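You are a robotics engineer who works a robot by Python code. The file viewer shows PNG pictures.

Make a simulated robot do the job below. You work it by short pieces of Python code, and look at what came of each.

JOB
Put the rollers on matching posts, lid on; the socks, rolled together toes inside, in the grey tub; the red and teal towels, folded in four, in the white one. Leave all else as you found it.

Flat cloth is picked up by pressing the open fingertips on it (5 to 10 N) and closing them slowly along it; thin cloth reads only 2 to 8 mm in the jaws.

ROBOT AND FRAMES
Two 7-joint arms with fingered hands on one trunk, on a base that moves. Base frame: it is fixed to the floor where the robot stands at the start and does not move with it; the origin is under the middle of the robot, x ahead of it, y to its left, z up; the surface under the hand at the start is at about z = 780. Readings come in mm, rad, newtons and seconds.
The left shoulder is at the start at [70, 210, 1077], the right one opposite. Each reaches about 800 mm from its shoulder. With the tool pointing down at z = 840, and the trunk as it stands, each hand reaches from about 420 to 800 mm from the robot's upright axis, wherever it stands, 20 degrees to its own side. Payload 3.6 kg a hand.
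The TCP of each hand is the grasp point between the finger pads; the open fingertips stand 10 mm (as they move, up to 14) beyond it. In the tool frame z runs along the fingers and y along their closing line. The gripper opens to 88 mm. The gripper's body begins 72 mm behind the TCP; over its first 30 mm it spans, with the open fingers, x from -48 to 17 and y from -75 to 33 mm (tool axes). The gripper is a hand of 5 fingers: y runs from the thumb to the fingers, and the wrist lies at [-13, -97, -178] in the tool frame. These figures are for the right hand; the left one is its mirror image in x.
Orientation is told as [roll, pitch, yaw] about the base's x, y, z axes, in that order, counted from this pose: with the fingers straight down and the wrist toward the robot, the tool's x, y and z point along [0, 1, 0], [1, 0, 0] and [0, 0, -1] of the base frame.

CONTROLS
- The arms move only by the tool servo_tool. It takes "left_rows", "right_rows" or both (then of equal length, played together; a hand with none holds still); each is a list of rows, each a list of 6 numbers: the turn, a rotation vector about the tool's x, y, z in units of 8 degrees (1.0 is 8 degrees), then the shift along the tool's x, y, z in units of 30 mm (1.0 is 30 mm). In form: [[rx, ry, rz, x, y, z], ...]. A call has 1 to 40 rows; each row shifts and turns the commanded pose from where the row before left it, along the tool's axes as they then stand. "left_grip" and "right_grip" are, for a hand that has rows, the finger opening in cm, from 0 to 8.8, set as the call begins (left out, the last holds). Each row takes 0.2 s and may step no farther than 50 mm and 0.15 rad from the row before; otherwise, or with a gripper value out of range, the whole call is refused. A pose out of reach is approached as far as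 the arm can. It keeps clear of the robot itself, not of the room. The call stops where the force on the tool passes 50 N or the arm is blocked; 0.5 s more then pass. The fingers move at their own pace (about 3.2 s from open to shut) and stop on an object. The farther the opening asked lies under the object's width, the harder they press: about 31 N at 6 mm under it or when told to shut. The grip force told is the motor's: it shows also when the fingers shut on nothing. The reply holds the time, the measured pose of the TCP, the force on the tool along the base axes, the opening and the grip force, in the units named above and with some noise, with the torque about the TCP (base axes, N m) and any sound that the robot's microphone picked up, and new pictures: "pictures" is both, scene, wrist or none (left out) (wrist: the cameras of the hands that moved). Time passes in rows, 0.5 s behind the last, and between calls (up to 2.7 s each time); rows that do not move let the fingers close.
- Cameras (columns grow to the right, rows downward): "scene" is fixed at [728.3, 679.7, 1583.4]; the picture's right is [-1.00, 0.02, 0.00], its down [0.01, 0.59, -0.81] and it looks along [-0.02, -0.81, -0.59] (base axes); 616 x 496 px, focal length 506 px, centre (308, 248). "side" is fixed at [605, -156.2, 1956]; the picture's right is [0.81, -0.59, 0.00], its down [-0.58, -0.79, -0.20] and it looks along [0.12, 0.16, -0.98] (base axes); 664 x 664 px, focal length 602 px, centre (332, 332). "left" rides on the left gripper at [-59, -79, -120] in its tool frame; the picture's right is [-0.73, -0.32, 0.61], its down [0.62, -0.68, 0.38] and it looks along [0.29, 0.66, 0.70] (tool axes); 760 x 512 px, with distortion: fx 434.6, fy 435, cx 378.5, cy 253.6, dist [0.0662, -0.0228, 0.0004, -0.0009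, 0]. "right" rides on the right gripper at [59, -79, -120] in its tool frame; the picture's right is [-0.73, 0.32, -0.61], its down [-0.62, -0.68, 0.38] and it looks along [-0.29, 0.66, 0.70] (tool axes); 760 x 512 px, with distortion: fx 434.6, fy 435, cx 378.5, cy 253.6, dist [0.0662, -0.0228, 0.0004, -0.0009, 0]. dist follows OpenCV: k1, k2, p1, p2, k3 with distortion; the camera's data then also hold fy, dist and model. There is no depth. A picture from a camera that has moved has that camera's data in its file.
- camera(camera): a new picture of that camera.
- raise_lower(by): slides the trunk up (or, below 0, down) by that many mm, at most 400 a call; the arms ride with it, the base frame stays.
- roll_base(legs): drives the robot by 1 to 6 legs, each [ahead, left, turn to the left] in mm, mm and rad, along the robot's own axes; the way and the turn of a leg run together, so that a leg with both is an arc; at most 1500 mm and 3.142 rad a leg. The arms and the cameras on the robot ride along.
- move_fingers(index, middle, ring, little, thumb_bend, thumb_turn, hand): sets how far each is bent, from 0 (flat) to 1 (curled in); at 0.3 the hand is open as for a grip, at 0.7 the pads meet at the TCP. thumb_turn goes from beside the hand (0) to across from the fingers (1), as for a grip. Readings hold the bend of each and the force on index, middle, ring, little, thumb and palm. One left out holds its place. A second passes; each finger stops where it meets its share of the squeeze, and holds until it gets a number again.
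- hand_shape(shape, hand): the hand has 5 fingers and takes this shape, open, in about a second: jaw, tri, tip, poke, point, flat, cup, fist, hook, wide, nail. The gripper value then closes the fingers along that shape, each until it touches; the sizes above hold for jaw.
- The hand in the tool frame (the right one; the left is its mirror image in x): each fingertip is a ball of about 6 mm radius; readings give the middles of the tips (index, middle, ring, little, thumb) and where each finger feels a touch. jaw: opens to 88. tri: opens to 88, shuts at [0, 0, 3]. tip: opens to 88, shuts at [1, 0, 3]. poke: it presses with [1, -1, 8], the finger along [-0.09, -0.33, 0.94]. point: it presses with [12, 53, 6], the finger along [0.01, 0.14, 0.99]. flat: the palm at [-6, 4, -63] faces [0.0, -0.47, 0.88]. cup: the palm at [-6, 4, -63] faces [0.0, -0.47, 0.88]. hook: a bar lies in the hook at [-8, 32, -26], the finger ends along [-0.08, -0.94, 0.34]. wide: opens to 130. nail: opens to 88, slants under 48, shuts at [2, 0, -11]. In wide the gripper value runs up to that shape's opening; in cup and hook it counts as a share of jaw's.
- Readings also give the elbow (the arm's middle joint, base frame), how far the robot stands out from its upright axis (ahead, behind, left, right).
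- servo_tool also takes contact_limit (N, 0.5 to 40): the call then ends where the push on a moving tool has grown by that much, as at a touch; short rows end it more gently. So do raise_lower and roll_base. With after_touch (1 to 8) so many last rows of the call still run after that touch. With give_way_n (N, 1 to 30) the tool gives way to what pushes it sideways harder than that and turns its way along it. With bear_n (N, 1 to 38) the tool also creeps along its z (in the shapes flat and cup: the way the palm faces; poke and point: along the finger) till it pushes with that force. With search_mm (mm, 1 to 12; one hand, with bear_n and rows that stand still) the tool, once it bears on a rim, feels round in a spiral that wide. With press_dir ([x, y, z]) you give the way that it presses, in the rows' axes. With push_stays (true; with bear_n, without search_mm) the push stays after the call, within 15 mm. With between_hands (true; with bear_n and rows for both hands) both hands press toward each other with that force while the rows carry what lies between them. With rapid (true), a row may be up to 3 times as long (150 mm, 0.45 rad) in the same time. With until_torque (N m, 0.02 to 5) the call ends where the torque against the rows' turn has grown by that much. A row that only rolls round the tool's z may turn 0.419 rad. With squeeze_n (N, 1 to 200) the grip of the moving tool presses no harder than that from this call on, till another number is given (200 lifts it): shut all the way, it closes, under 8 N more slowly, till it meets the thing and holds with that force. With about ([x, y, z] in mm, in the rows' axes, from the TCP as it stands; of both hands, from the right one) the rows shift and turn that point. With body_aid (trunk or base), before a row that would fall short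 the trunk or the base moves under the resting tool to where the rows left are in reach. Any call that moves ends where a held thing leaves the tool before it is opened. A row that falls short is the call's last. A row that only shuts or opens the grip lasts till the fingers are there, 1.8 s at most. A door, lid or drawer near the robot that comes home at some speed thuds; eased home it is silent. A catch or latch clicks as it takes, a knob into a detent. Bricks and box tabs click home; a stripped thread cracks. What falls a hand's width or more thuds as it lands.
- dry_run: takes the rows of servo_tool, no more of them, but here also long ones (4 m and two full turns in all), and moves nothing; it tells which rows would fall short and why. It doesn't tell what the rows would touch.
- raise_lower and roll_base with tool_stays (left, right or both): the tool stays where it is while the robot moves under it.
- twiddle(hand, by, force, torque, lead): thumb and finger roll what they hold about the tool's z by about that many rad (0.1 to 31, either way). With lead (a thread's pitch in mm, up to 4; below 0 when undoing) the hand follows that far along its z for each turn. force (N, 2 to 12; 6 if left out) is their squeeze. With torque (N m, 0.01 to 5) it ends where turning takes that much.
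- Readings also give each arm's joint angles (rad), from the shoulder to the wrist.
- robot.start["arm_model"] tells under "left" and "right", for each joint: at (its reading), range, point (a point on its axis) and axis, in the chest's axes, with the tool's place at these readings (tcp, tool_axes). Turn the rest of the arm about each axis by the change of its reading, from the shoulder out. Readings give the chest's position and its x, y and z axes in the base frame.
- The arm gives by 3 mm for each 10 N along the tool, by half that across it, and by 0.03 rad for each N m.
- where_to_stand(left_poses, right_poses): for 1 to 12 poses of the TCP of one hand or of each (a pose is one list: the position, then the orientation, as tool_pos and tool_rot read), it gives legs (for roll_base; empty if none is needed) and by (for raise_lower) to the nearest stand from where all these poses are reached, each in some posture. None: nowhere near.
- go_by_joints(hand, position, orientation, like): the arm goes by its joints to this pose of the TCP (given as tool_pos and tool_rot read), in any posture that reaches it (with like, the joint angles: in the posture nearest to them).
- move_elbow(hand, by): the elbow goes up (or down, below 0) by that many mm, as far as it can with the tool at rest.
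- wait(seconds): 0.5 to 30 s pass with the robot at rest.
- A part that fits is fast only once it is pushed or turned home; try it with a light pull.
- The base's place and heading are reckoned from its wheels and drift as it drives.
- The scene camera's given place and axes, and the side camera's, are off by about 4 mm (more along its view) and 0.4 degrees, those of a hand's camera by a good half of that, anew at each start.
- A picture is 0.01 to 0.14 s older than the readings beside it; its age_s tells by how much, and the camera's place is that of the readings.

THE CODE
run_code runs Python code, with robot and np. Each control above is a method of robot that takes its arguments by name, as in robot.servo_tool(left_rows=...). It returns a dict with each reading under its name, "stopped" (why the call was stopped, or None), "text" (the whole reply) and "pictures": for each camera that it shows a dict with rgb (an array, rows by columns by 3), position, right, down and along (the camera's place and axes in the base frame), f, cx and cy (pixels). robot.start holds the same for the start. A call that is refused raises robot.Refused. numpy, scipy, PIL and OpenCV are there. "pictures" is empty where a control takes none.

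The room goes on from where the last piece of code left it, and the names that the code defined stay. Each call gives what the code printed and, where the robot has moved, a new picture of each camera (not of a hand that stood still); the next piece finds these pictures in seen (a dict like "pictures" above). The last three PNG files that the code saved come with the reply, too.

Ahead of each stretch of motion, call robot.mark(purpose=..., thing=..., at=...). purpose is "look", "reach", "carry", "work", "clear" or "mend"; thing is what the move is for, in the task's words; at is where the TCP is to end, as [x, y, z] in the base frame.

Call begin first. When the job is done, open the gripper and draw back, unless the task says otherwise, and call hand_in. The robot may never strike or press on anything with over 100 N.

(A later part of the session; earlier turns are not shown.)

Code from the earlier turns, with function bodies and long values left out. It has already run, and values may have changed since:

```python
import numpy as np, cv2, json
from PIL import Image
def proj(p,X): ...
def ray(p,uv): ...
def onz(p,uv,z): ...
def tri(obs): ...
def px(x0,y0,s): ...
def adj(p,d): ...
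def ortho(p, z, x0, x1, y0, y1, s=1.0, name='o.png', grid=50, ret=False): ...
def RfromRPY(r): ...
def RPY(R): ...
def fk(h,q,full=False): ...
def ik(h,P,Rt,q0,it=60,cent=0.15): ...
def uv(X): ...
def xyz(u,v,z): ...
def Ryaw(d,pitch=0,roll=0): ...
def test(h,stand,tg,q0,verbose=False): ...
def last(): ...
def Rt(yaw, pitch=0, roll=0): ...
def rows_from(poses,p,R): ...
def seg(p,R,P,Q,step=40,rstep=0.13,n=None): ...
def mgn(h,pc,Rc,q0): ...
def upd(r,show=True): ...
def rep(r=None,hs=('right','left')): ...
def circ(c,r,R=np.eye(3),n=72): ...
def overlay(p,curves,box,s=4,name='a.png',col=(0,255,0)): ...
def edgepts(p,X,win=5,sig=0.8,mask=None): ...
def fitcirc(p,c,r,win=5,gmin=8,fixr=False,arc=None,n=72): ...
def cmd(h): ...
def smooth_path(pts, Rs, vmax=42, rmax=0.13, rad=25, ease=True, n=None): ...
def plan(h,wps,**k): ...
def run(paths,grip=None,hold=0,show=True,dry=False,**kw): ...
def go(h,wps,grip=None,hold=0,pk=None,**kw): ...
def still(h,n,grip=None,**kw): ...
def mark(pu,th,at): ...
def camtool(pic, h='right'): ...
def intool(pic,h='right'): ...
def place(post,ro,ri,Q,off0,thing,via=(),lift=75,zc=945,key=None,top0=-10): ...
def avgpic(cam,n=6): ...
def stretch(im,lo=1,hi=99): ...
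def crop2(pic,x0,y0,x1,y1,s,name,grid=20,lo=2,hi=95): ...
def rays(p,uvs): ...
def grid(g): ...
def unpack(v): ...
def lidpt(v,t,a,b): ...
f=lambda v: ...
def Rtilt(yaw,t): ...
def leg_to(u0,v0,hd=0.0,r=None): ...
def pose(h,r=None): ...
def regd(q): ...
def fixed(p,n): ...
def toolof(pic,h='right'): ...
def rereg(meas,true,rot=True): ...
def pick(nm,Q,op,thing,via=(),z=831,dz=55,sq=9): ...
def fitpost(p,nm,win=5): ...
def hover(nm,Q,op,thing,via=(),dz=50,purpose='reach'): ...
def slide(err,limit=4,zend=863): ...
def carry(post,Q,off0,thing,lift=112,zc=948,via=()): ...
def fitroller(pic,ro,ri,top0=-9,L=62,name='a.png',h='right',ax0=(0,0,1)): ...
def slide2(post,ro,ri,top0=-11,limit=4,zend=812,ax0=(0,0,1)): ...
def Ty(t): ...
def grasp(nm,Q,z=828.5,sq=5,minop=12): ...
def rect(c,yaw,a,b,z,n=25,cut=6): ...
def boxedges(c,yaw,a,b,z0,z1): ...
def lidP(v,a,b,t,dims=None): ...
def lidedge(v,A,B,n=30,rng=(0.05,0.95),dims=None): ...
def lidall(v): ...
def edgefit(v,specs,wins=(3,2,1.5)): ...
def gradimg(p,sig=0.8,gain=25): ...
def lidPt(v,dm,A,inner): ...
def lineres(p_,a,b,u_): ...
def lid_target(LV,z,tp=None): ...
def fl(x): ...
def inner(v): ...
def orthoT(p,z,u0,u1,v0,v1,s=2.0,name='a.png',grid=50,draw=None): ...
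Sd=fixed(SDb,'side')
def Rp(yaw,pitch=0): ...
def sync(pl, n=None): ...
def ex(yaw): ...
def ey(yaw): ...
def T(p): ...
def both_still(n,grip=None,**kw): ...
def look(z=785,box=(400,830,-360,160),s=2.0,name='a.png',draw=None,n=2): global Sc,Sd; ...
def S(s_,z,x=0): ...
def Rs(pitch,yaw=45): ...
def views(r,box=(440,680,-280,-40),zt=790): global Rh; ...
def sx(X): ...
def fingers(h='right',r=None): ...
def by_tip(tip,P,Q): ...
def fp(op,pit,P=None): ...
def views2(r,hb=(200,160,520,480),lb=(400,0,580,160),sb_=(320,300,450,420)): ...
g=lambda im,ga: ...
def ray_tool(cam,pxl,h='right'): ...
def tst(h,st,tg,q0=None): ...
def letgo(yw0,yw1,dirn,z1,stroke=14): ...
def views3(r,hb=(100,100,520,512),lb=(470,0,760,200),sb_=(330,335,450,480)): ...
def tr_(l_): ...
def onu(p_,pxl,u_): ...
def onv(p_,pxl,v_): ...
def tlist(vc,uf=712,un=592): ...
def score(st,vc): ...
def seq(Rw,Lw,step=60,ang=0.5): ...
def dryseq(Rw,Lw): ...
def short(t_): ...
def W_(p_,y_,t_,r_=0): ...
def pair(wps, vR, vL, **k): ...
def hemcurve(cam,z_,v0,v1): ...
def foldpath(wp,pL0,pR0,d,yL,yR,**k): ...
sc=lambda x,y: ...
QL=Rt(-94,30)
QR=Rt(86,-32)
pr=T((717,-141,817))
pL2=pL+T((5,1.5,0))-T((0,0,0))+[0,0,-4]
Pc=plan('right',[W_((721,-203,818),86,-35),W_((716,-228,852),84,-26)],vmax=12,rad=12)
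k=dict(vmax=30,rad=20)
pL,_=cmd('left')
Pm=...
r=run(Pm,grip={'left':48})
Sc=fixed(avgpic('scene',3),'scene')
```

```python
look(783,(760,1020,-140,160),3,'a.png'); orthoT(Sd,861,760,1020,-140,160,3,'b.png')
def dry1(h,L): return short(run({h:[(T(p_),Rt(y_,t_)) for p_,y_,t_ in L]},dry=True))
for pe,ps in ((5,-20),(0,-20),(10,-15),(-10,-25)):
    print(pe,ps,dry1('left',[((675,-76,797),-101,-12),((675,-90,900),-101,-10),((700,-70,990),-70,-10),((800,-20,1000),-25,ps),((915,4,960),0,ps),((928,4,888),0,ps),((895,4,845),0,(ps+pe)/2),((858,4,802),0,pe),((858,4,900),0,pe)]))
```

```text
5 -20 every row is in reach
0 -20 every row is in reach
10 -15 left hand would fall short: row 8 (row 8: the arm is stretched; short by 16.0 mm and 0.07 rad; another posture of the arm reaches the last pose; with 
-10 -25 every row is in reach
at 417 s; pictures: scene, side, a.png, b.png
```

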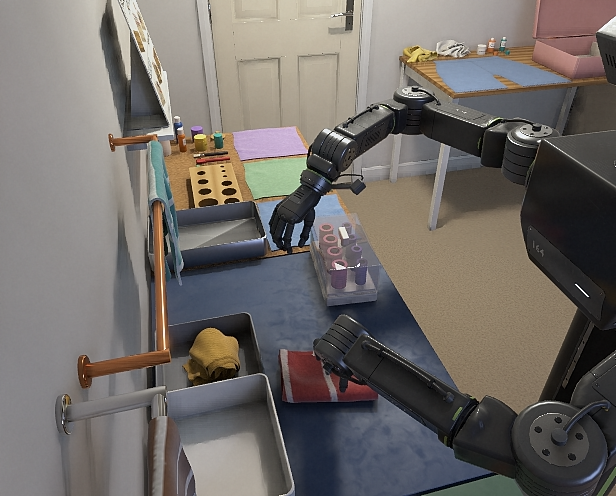

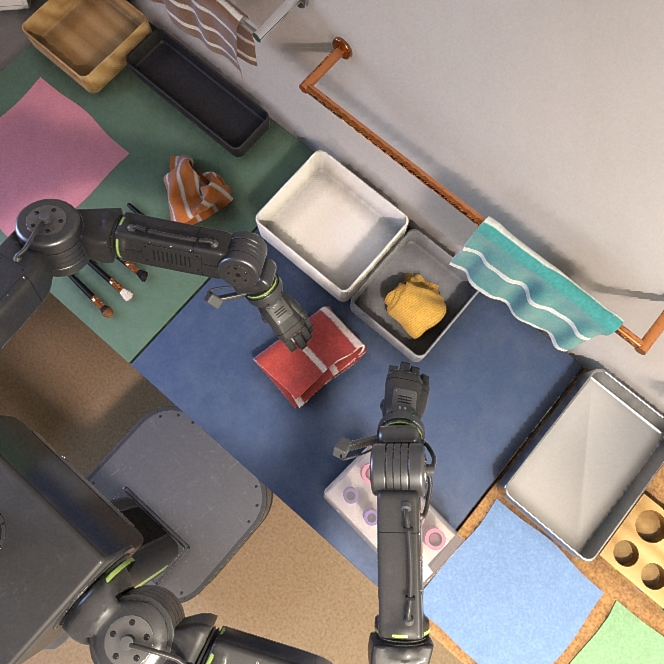

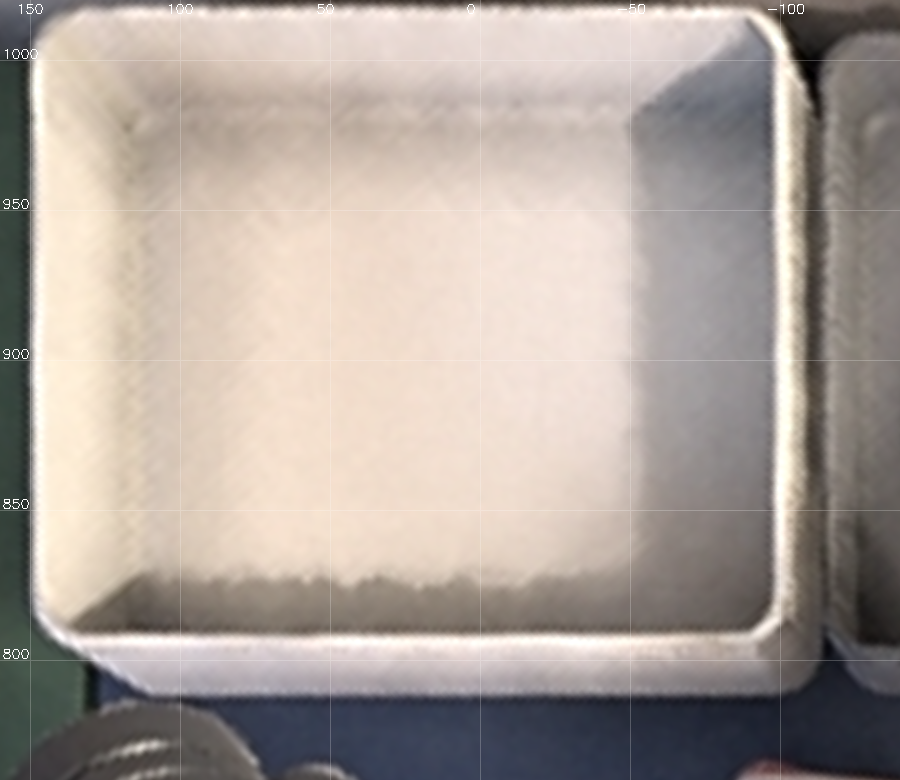

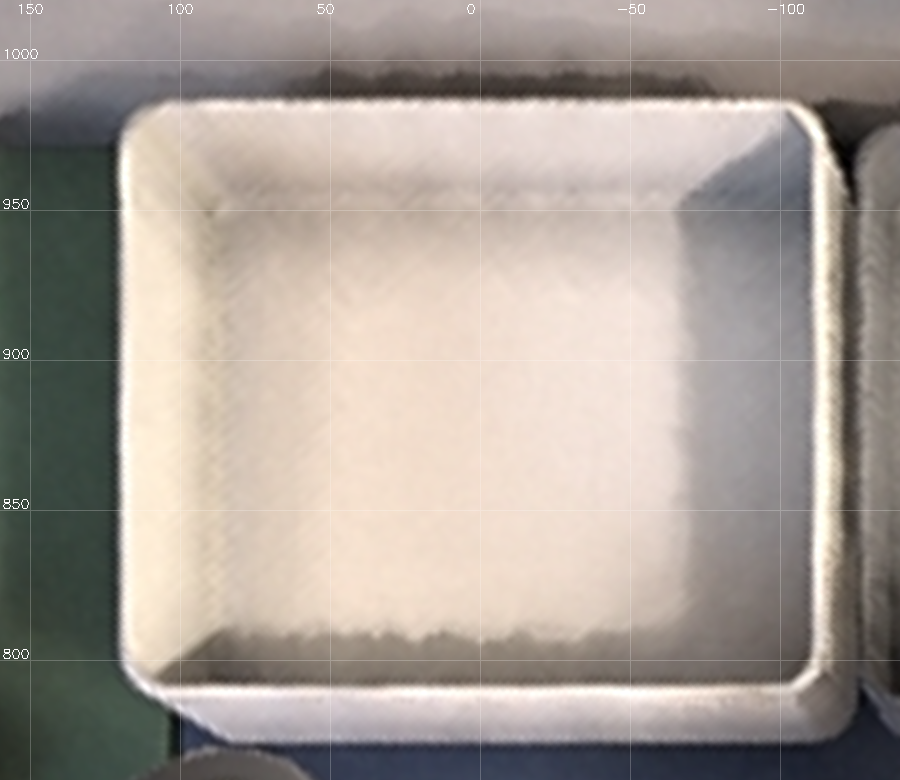

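```python
mark('reach','red towel (folded)',T((675,-77,797)))
r=go('left',[W_((675,-75,825),-101,-12),W_((675,-76.5,808),-101,-12)],grip=44,pk=dict(vmax=16))
r=go('left',[W_((675,-76.5,788),-101,-12)],pk=dict(vmax=3,ease=False),contact_limit=4)
print([uv(x).round(1).tolist() for x in fingers('left')])
Sc=fixed(avgpic('scene',3),'scene')
Image.fromarray(np.clip(Sc['rgb'][300:430,250:410],0,255).astype(np.uint8)).resize((1120,910),Image.BICUBIC).save('b.png')
```

```text
err left [-0.4  0.4 -0.5] [-0.1  0.4 -0. ] rows 5
t 418.2 stopped None
  left uv [674.7 -76.1 807.5] rpyT [  -0.4  -12.1 -100.9] F [-0.7, 0.2, 0.9] open 43.6 gf 0.0 ff [0.1, 0.0, 0.0, 0.1, 0.0, 0.0]
  >> ["left joints allow a turn about the tool's z of: [0.524, -0.524]"]
  err left [-0.2  0.3  8.9] [-0.1  0.4 -0. ] rows 7
t 420.0 stopped stopped in row 7 (left hand): the force on the tool changed by as much as was asked; the commanded pose now lies on the row's line, as far along as the tool got
  left uv [674.9 -76.2 796.9] rpyT [  -0.4  -12.1 -100.9] F [-0.3, 0.3, 3.0] open 44.6 gf 0.1 ff [0.0, 0.0, 0.0, 0.0, 0.0, 0.0]
  >> ["left joints allow a turn about the tool's z of: [0.524, -0.524]", "stopped in row 7 (left hand): the force on the tool changed by as much as was asked; the commanded pose now lies on the row's line, as far along as the tool got"]
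[[664.9, -102.9, 798.9], [677.8, -104.2, 799.4], [691.4, -107.4, 803.2], [704.3, -109.6, 812.5], [680.0, -48.6, 788.0]]
at 420 s; pictures: scene, left, side, b.png
```

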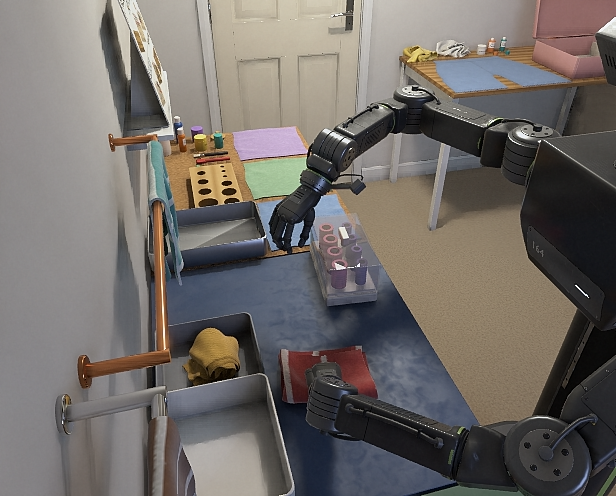

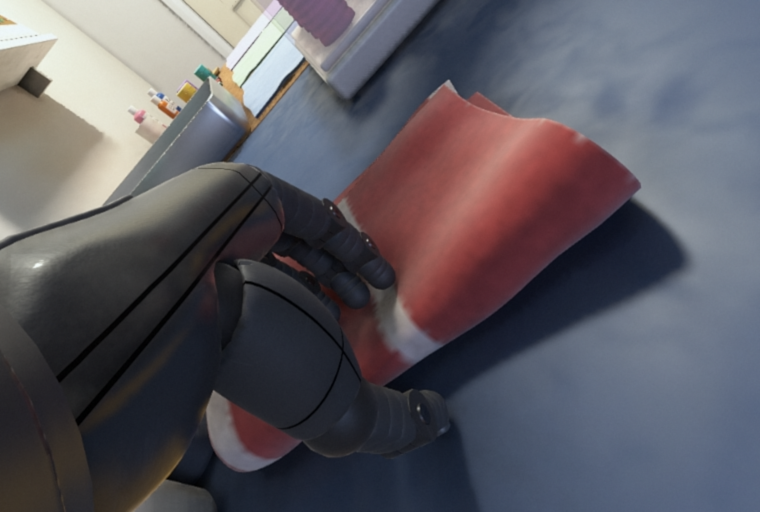

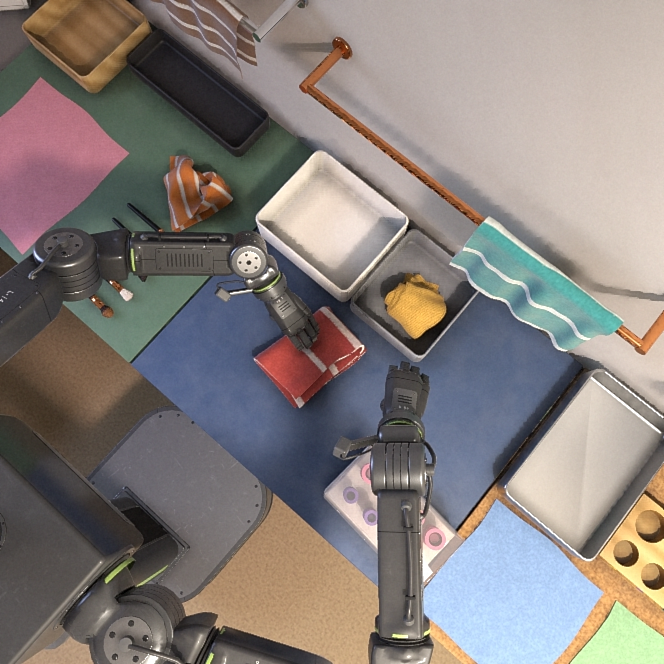

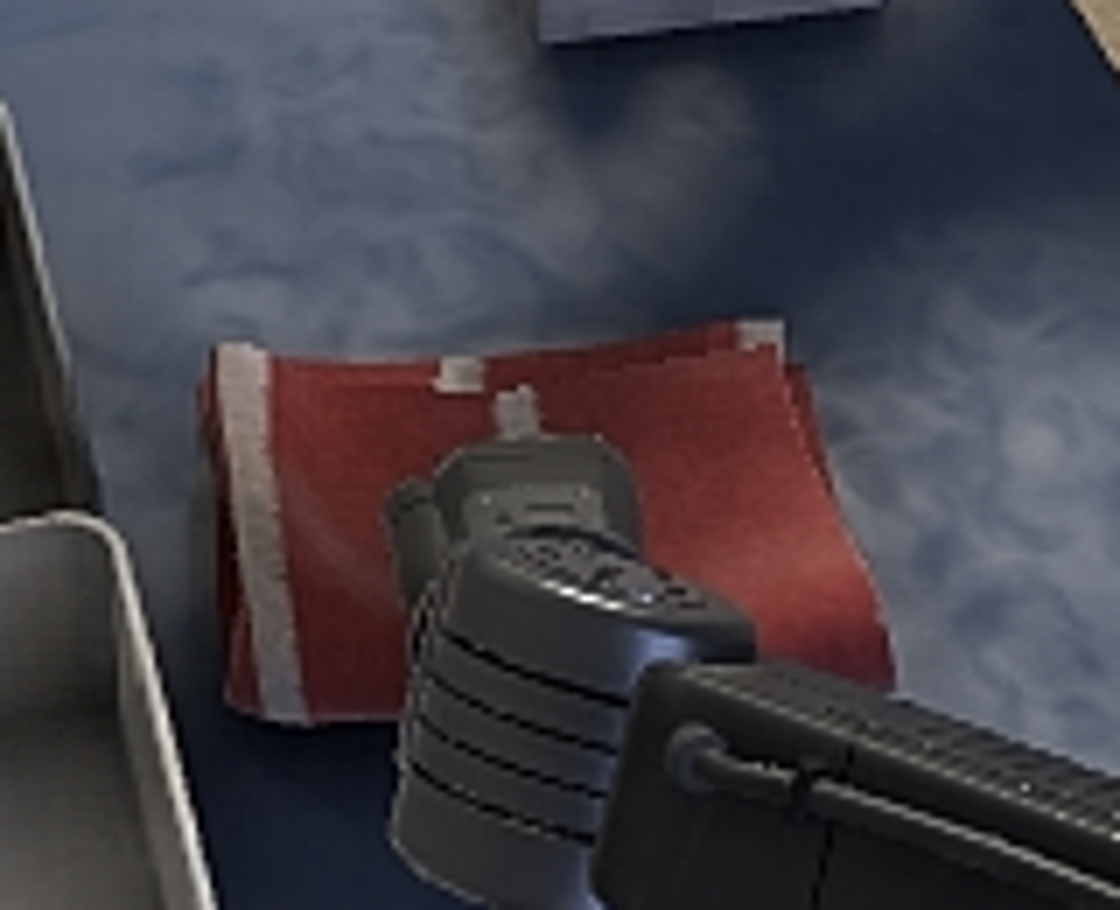

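```python
mark('work','red towel (pinch the fold)',T((675,-76,797)))
p_,R_c=cmd('left')
ps=[(p_,R_c)]*2+[(p_,Rt(-101,a_)) for a_ in (-13.5,-15,-17,-19,-21)]+[(p_,Rt(-101,-21))]*3
r=run({'left':ps},grip=0,squeeze_n=7.5,bear_n=4)
print([uv(x).round(1).tolist() for x in fingers('left')])
look(795,(540,790,-230,-10),4,'a.png');
```

```text
err left [0.4 0.5 2.9] [ 0.1 -0.2  0. ] rows 10
t 423.7 stopped None
  left uv [675.4 -75.8 799.8] rpyT [   0.2  -20.9 -101. ] F [-0.6, 1.0, 4.1] open 11.2 gf 7.4 ff [0.0, 0.1, 0.1, 0.0, 0.0, 0.0]
  >> ["left joints allow a turn about the tool's z of: [0.524, -0.698]"]
[[668.7, -86.2, 801.1], [682.3, -89.3, 800.6], [697.5, -87.2, 801.7], [709.8, -86.3, 811.2], [676.4, -68.0, 795.7]]
at 424 s; pictures: scene, left, side, a.png
```

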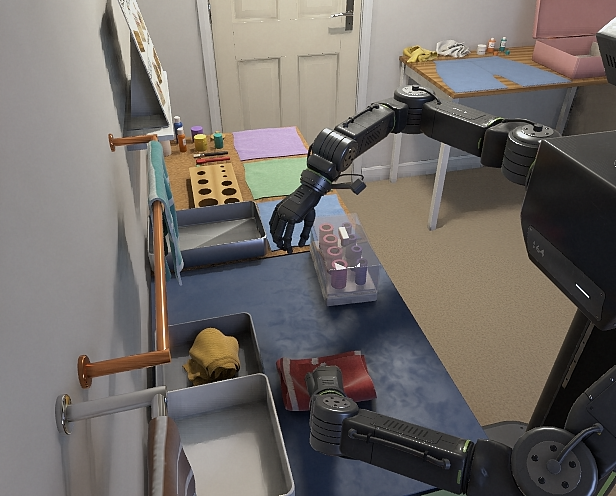

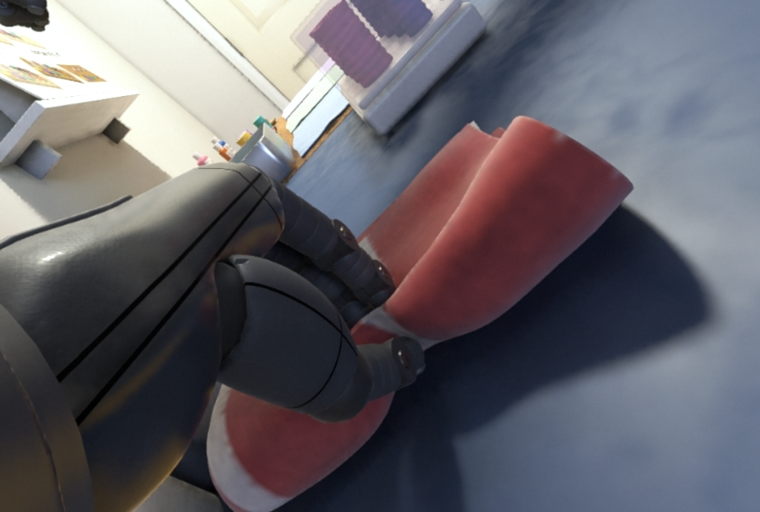

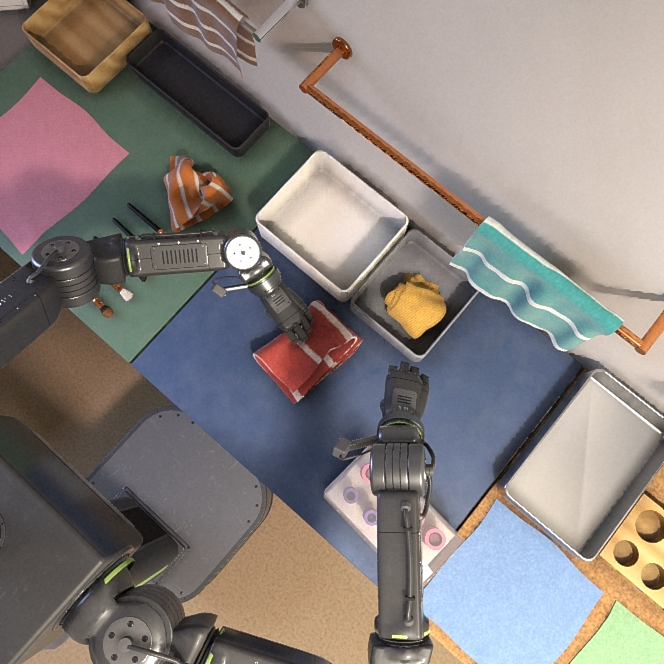

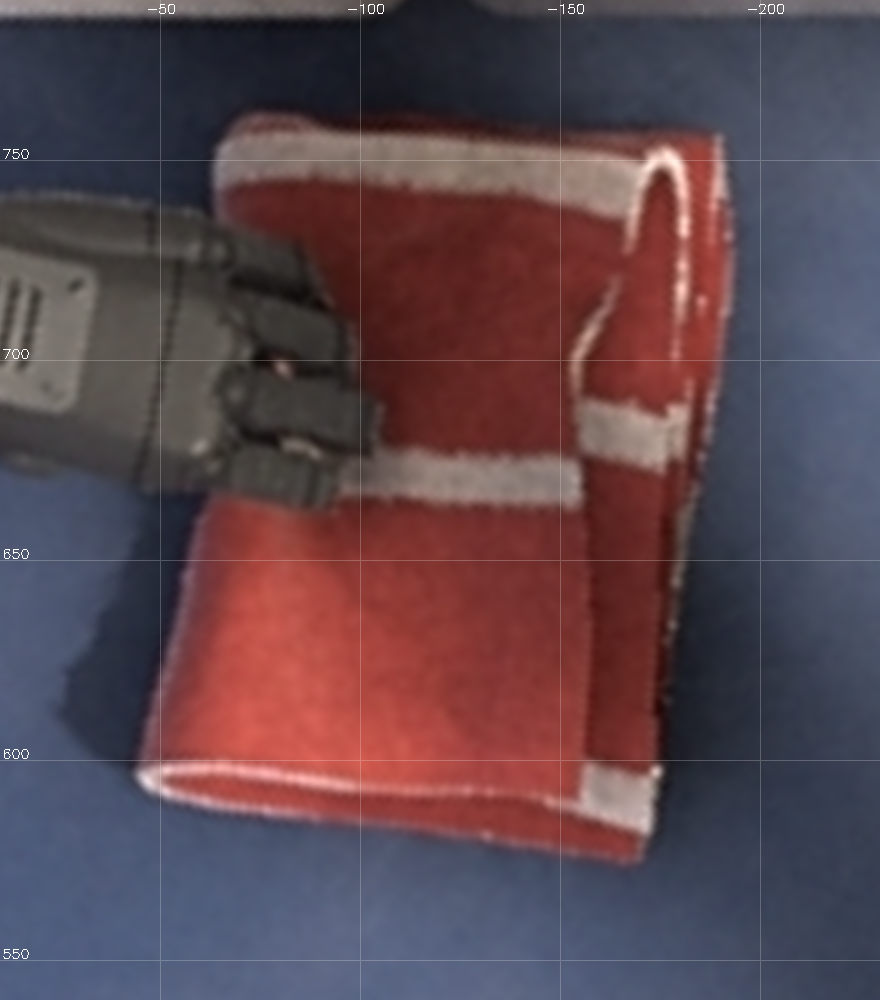

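```python
mark('carry','red towel',T((740,-60,990)))
P1=plan('left',[W_((675,-76,812),-101,-21)],vmax=4,ease=False)
p_,R_c=P1[-1]
P2=smooth_path([p_,T((672,-92,870)),T((680,-100,940)),T((720,-70,985))],[R_c,Rt(-101,-18),Rt(-92,-12),Rt(-60,-12)],vmax=24,rmax=0.1,rad=30)
r=run({'left':P1+P2})
Sc=fixed(avgpic('scene',3),'scene'); Rc=fixed(avgpic('right',1),'right')
Image.fromarray(np.clip(Sc['rgb'][240:430,200:430],0,255).astype(np.uint8)).resize((1150,950),Image.BICUBIC).save('b.png')
Image.fromarray(np.clip(Rc['rgb'],0,255).astype(np.uint8)).save('c.png')
```

```text
err left [-0.9 -0.3 -1.7] [-0.1  0.2 -0.5] rows 17
t 427.6 stopped None
  left uv [719.  -70.1 983.3] rpyT [ -0.2 -11.9 -60.5] F [-1.1, -0.4, -0.6] open 9.6 gf 8.0 ff [0.1, 0.0, 0.0, 0.0, 0.1, 0.1]
  >> ["left joints allow a turn about the tool's z of: [1.222, -2.618]"]
at 429 s; pictures: scene, left, side, b.png, c.png
```

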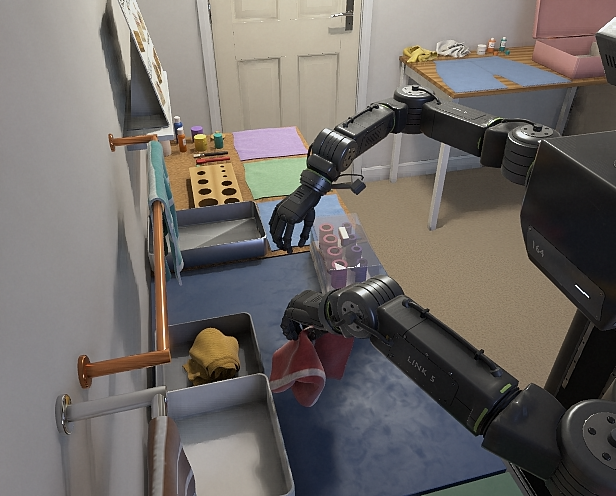

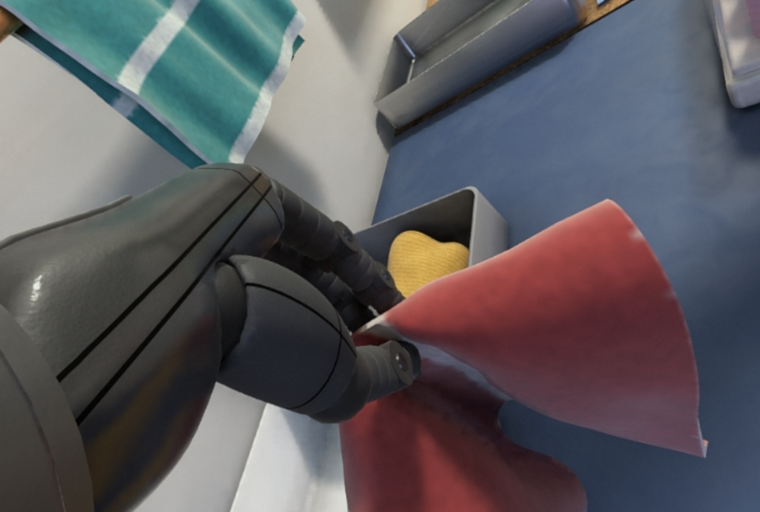

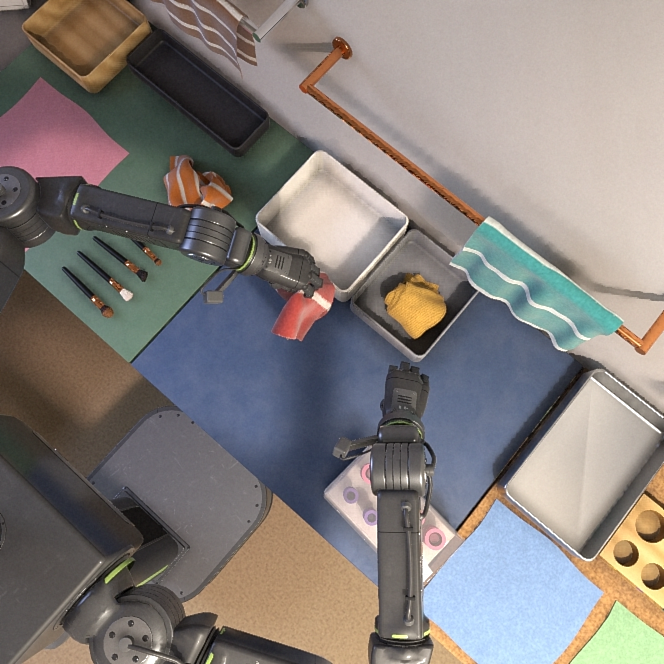

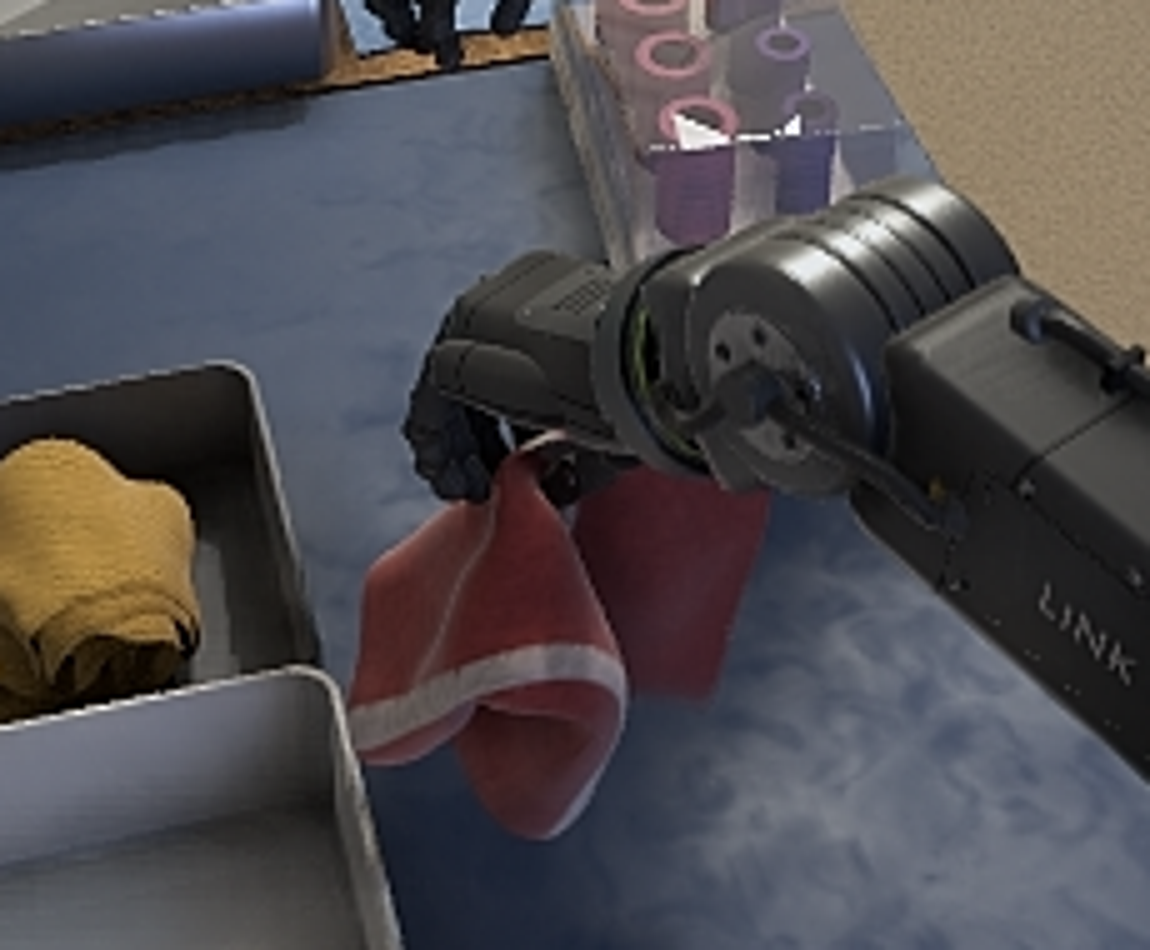

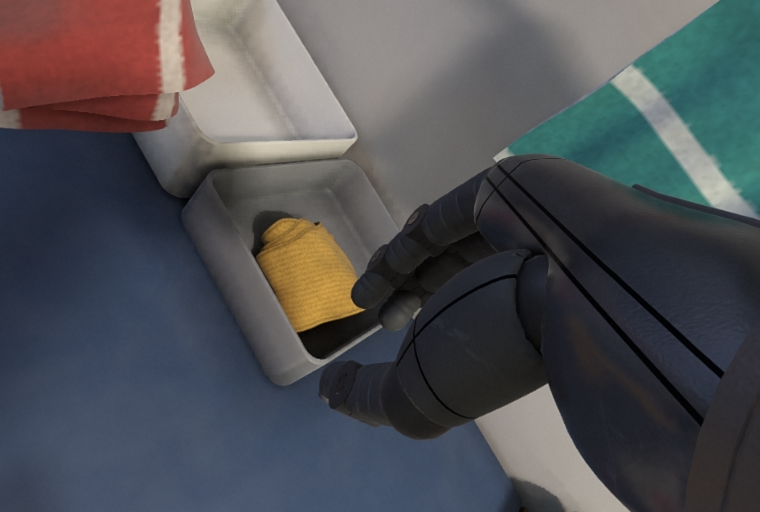

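```python
Lc=fixed(avgpic('left',2),'left'); Sd=fixed(avgpic('side',3),'side')
sc=lambda x,y:(200+(x+.5)/5-.5,240+(y+.5)/5-.5)
pt,Rl=pose('left')
def tl(X): return (Rl.T@(T(X)-pt)).round(0)
for nm,l_ in [('hem L1 corner',[(Lc,(707,457)),(Sc,sc(712,700))]),('hem L1 corner b',[(Lc,(707,457)),(Sd,(274,333))]),('hem F2 end',[(Lc,(610,200)),(Sd,(290,339))]),('far L4 corner',[(Rc,(214,73)),(Sc,sc(352,740))]),('far L1 corner',[(Rc,(165,127)),(Sc,sc(545,835))]),('far L1 corner b',[(Rc,(165,127)),(Sc,sc(460,735))])]:
    X,e=tr_(l_); print(nm,X,e,tl(X))
crop2(Sd,250,250,370,360,8,'a.png')
Image.fromarray(np.clip(Rc['rgb'][0:160,0:260],0,255).astype(np.uint8)).resize((1040,640),Image.BICUBIC).save('b.png')
```

```text
hem L1 corner [656.9 -66.7 850. ] [[0.3, 0.2], [-0.0, -0.0]] [-52. -60. 124.]
hem L1 corner b [650.5 -63.3 866.5] [[11.3, -1.0], [1.0, -1.7]] [-56. -63. 106.]
hem F2 end [ 647.9 -112.5  969.3] [[0.6, -0.2], [0.1, -0.1]] [-83.  -1.  14.]
far L4 corner [798.2 -62.7 884.4] [[-14.2, -3.7], [-5.2, -2.5]] [ 73.  11. 103.]
far L1 corner [752.9 -61.6 830.8] [[-50.9, -13.7], [-17.3, -7.0]] [ 34. -22. 151.]
far L1 corner b [759.1 -83.9 849.1] [[-20.1, -4.6], [-6.6, -2.6]] [ 29.   3. 138.]
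at 429 s; pictures: a.png, b.png
```

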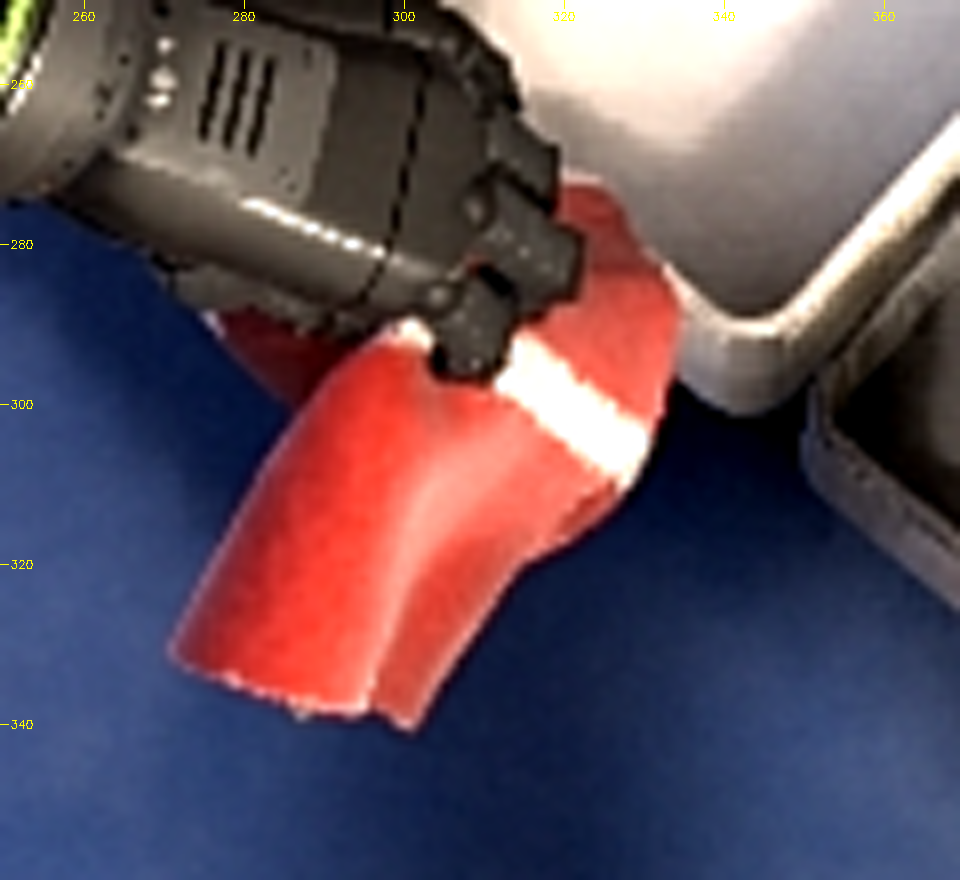

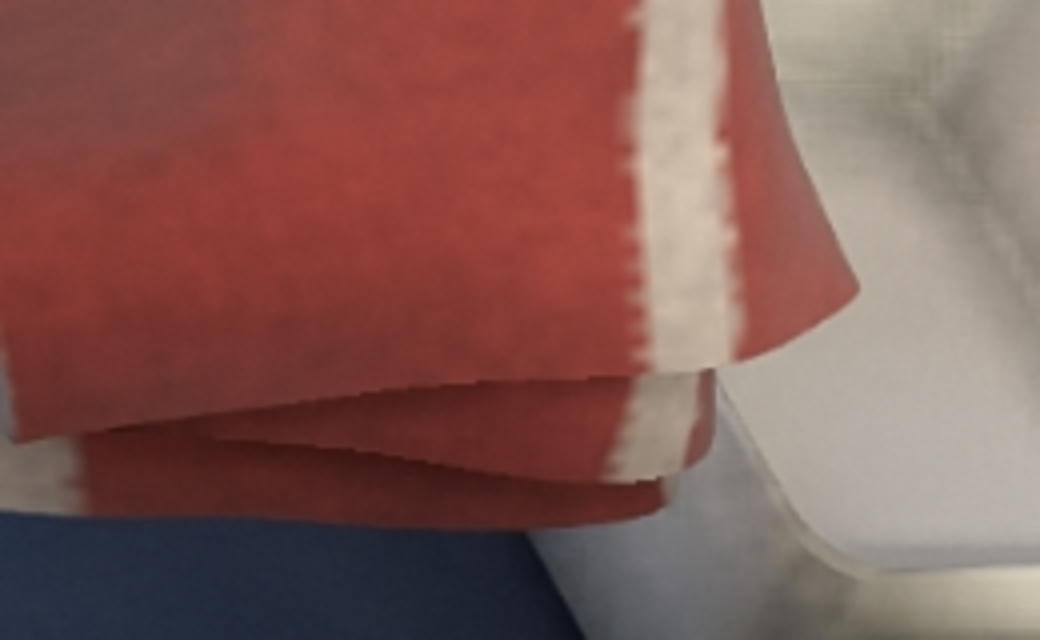

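```python
mark('carry','red towel',T((938,4,928)))
Pp=plan('left',[W_((745,-35,1015),-35,-18),W_((850,2,1020),-8,-28),W_((925,4,995),-4,-36),W_((938,4,930),-4,-38)],vmax=22,rmax=0.09,rad=35)
print(len(Pp),short(run({'left':Pp+[W_((880,4,895),-4,-25),W_((835,4,865),-4,-10),W_((850,4,830),-4,0),W_((858,4,803),-4,3)]},dry=True)))
r=run({'left':Pp})
Sc=fixed(avgpic('scene',3),'scene')
Image.fromarray(np.clip(Sc['rgb'][300:496,130:360],0,255).astype(np.uint8)).resize((1150,980),Image.BICUBIC).save('b.png')
look(800,(760,1020,-140,160),3,'a.png');
```

```text
19 every row is in reach
  err left [-0.6 -1.1 -2.2] [-0.1  0.3 -0.2] rows 19
t 433.4 stopped None
  left uv [937.2   3.  927.8] rpyT [ -0.1 -37.7  -4.1] F [-1.0, -0.2, -0.6] open 9.2 gf 6.8 ff [0.0, 0.1, 0.0, 0.0, 0.0, 0.0]
  >> ["left joints allow a turn about the tool's z of: [1.222, -0.873]"]
at 434 s; pictures: scene, left, side, b.png, a.png
```

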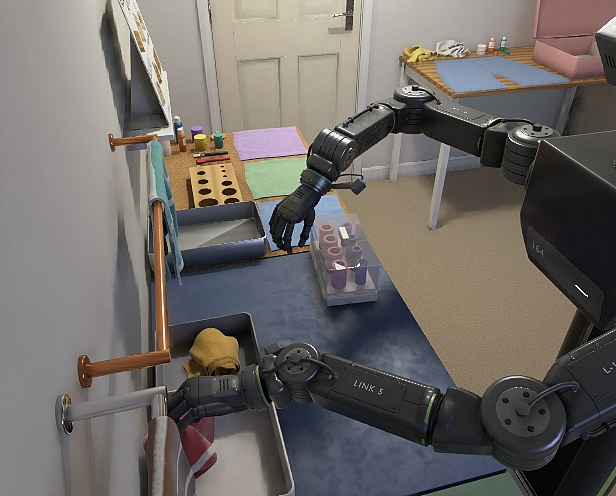

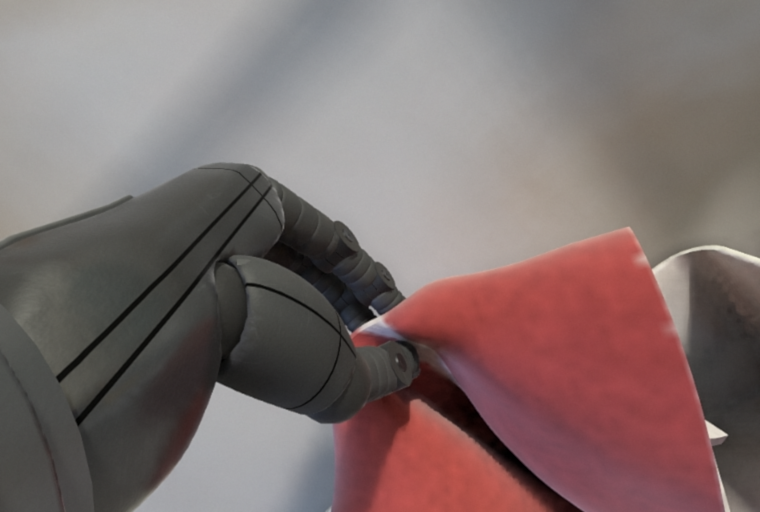

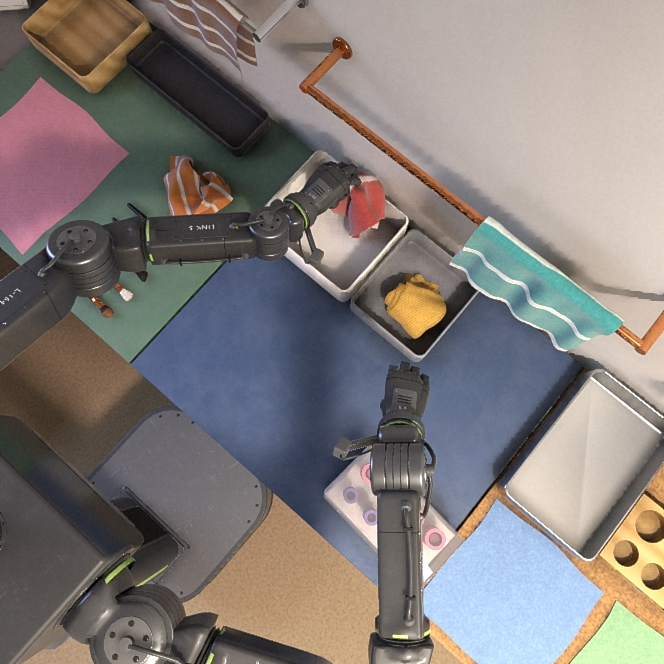

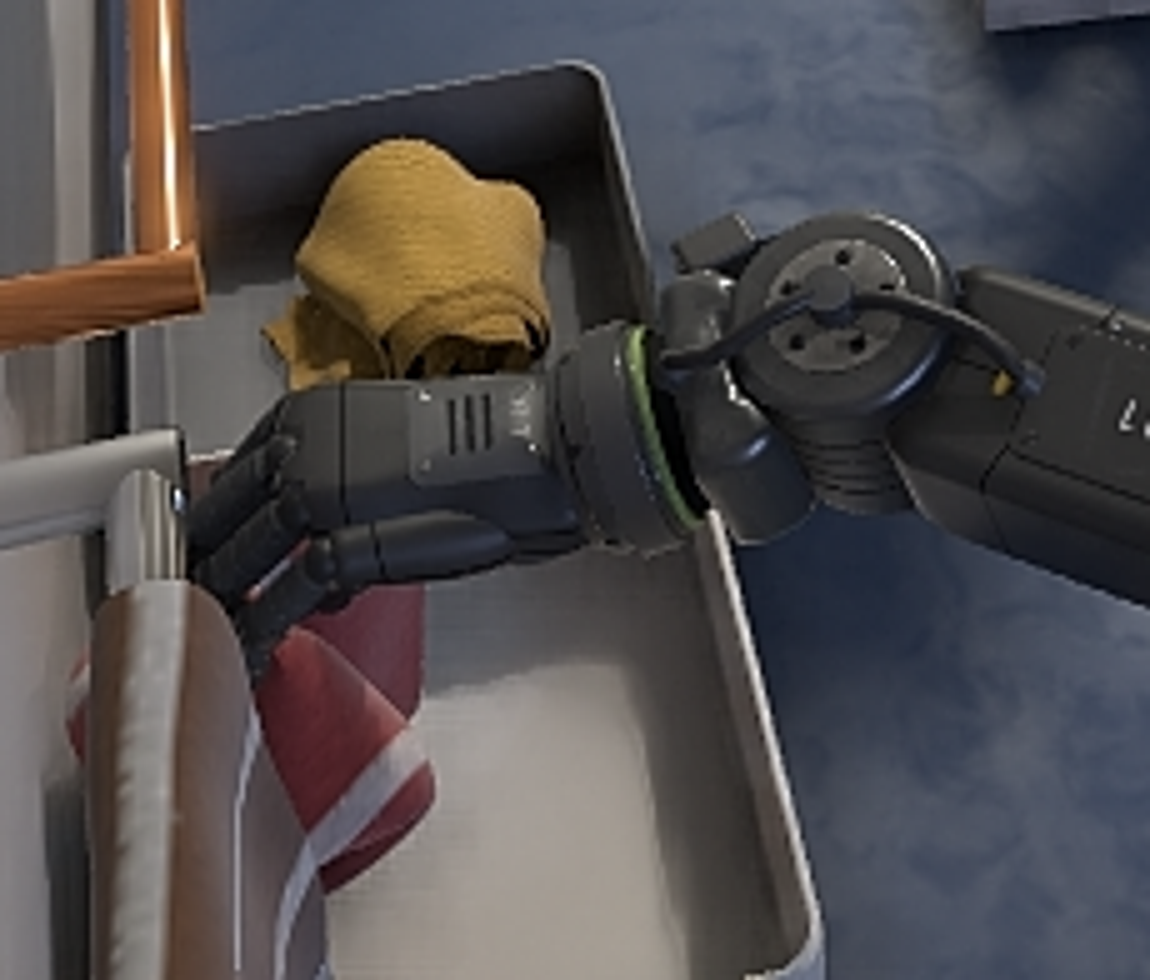

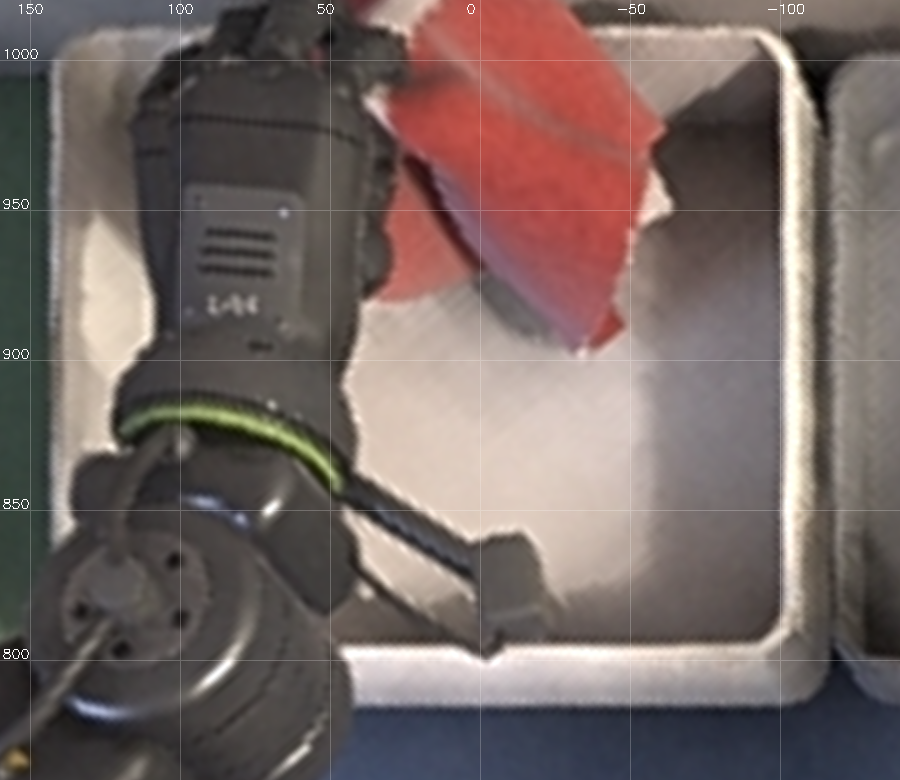

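```python
mark('carry','red towel',T((905,4,925)))
Pp=plan('left',[W_((922,4,930),-4,-18),W_((903,4,926),-4,-2)],vmax=12,rmax=0.09,rad=15)
print(len(Pp),short(run({'left':Pp},dry=True)))
r=run({'left':Pp})
Sc=fixed(avgpic('scene',3),'scene')
Image.fromarray(np.clip(Sc['rgb'][300:496,130:360],0,255).astype(np.uint8)).resize((1150,980),Image.BICUBIC).save('b.png')
look(800,(760,1020,-140,160),3,'a.png');
Rc=fixed(avgpic('right',2),'right'); Image.fromarray(np.clip(Rc['rgb'][0:220,60:460],0,255).astype(np.uint8)).resize((1200,660),Image.BICUBIC).save('c.png')
```

```text
9 every row is in reach
  err left [ 0.1 -0.6 -2.2] [ 0.  -0.1  0.1] rows 9
t 437.0 stopped None
  left uv [903.    3.4 923.8] rpyT [ 0.  -2.1 -3.9] F [-0.4, -0.3, -0.4] open 8.2 gf 7.8 ff [0.0, 0.1, 0.0, 0.1, 0.0, 0.0]
  >> ["left joints allow a turn about the tool's z of: [0.349, -0.349]"]
at 437 s; pictures: scene, left, side, b.png, a.png, c.png
```

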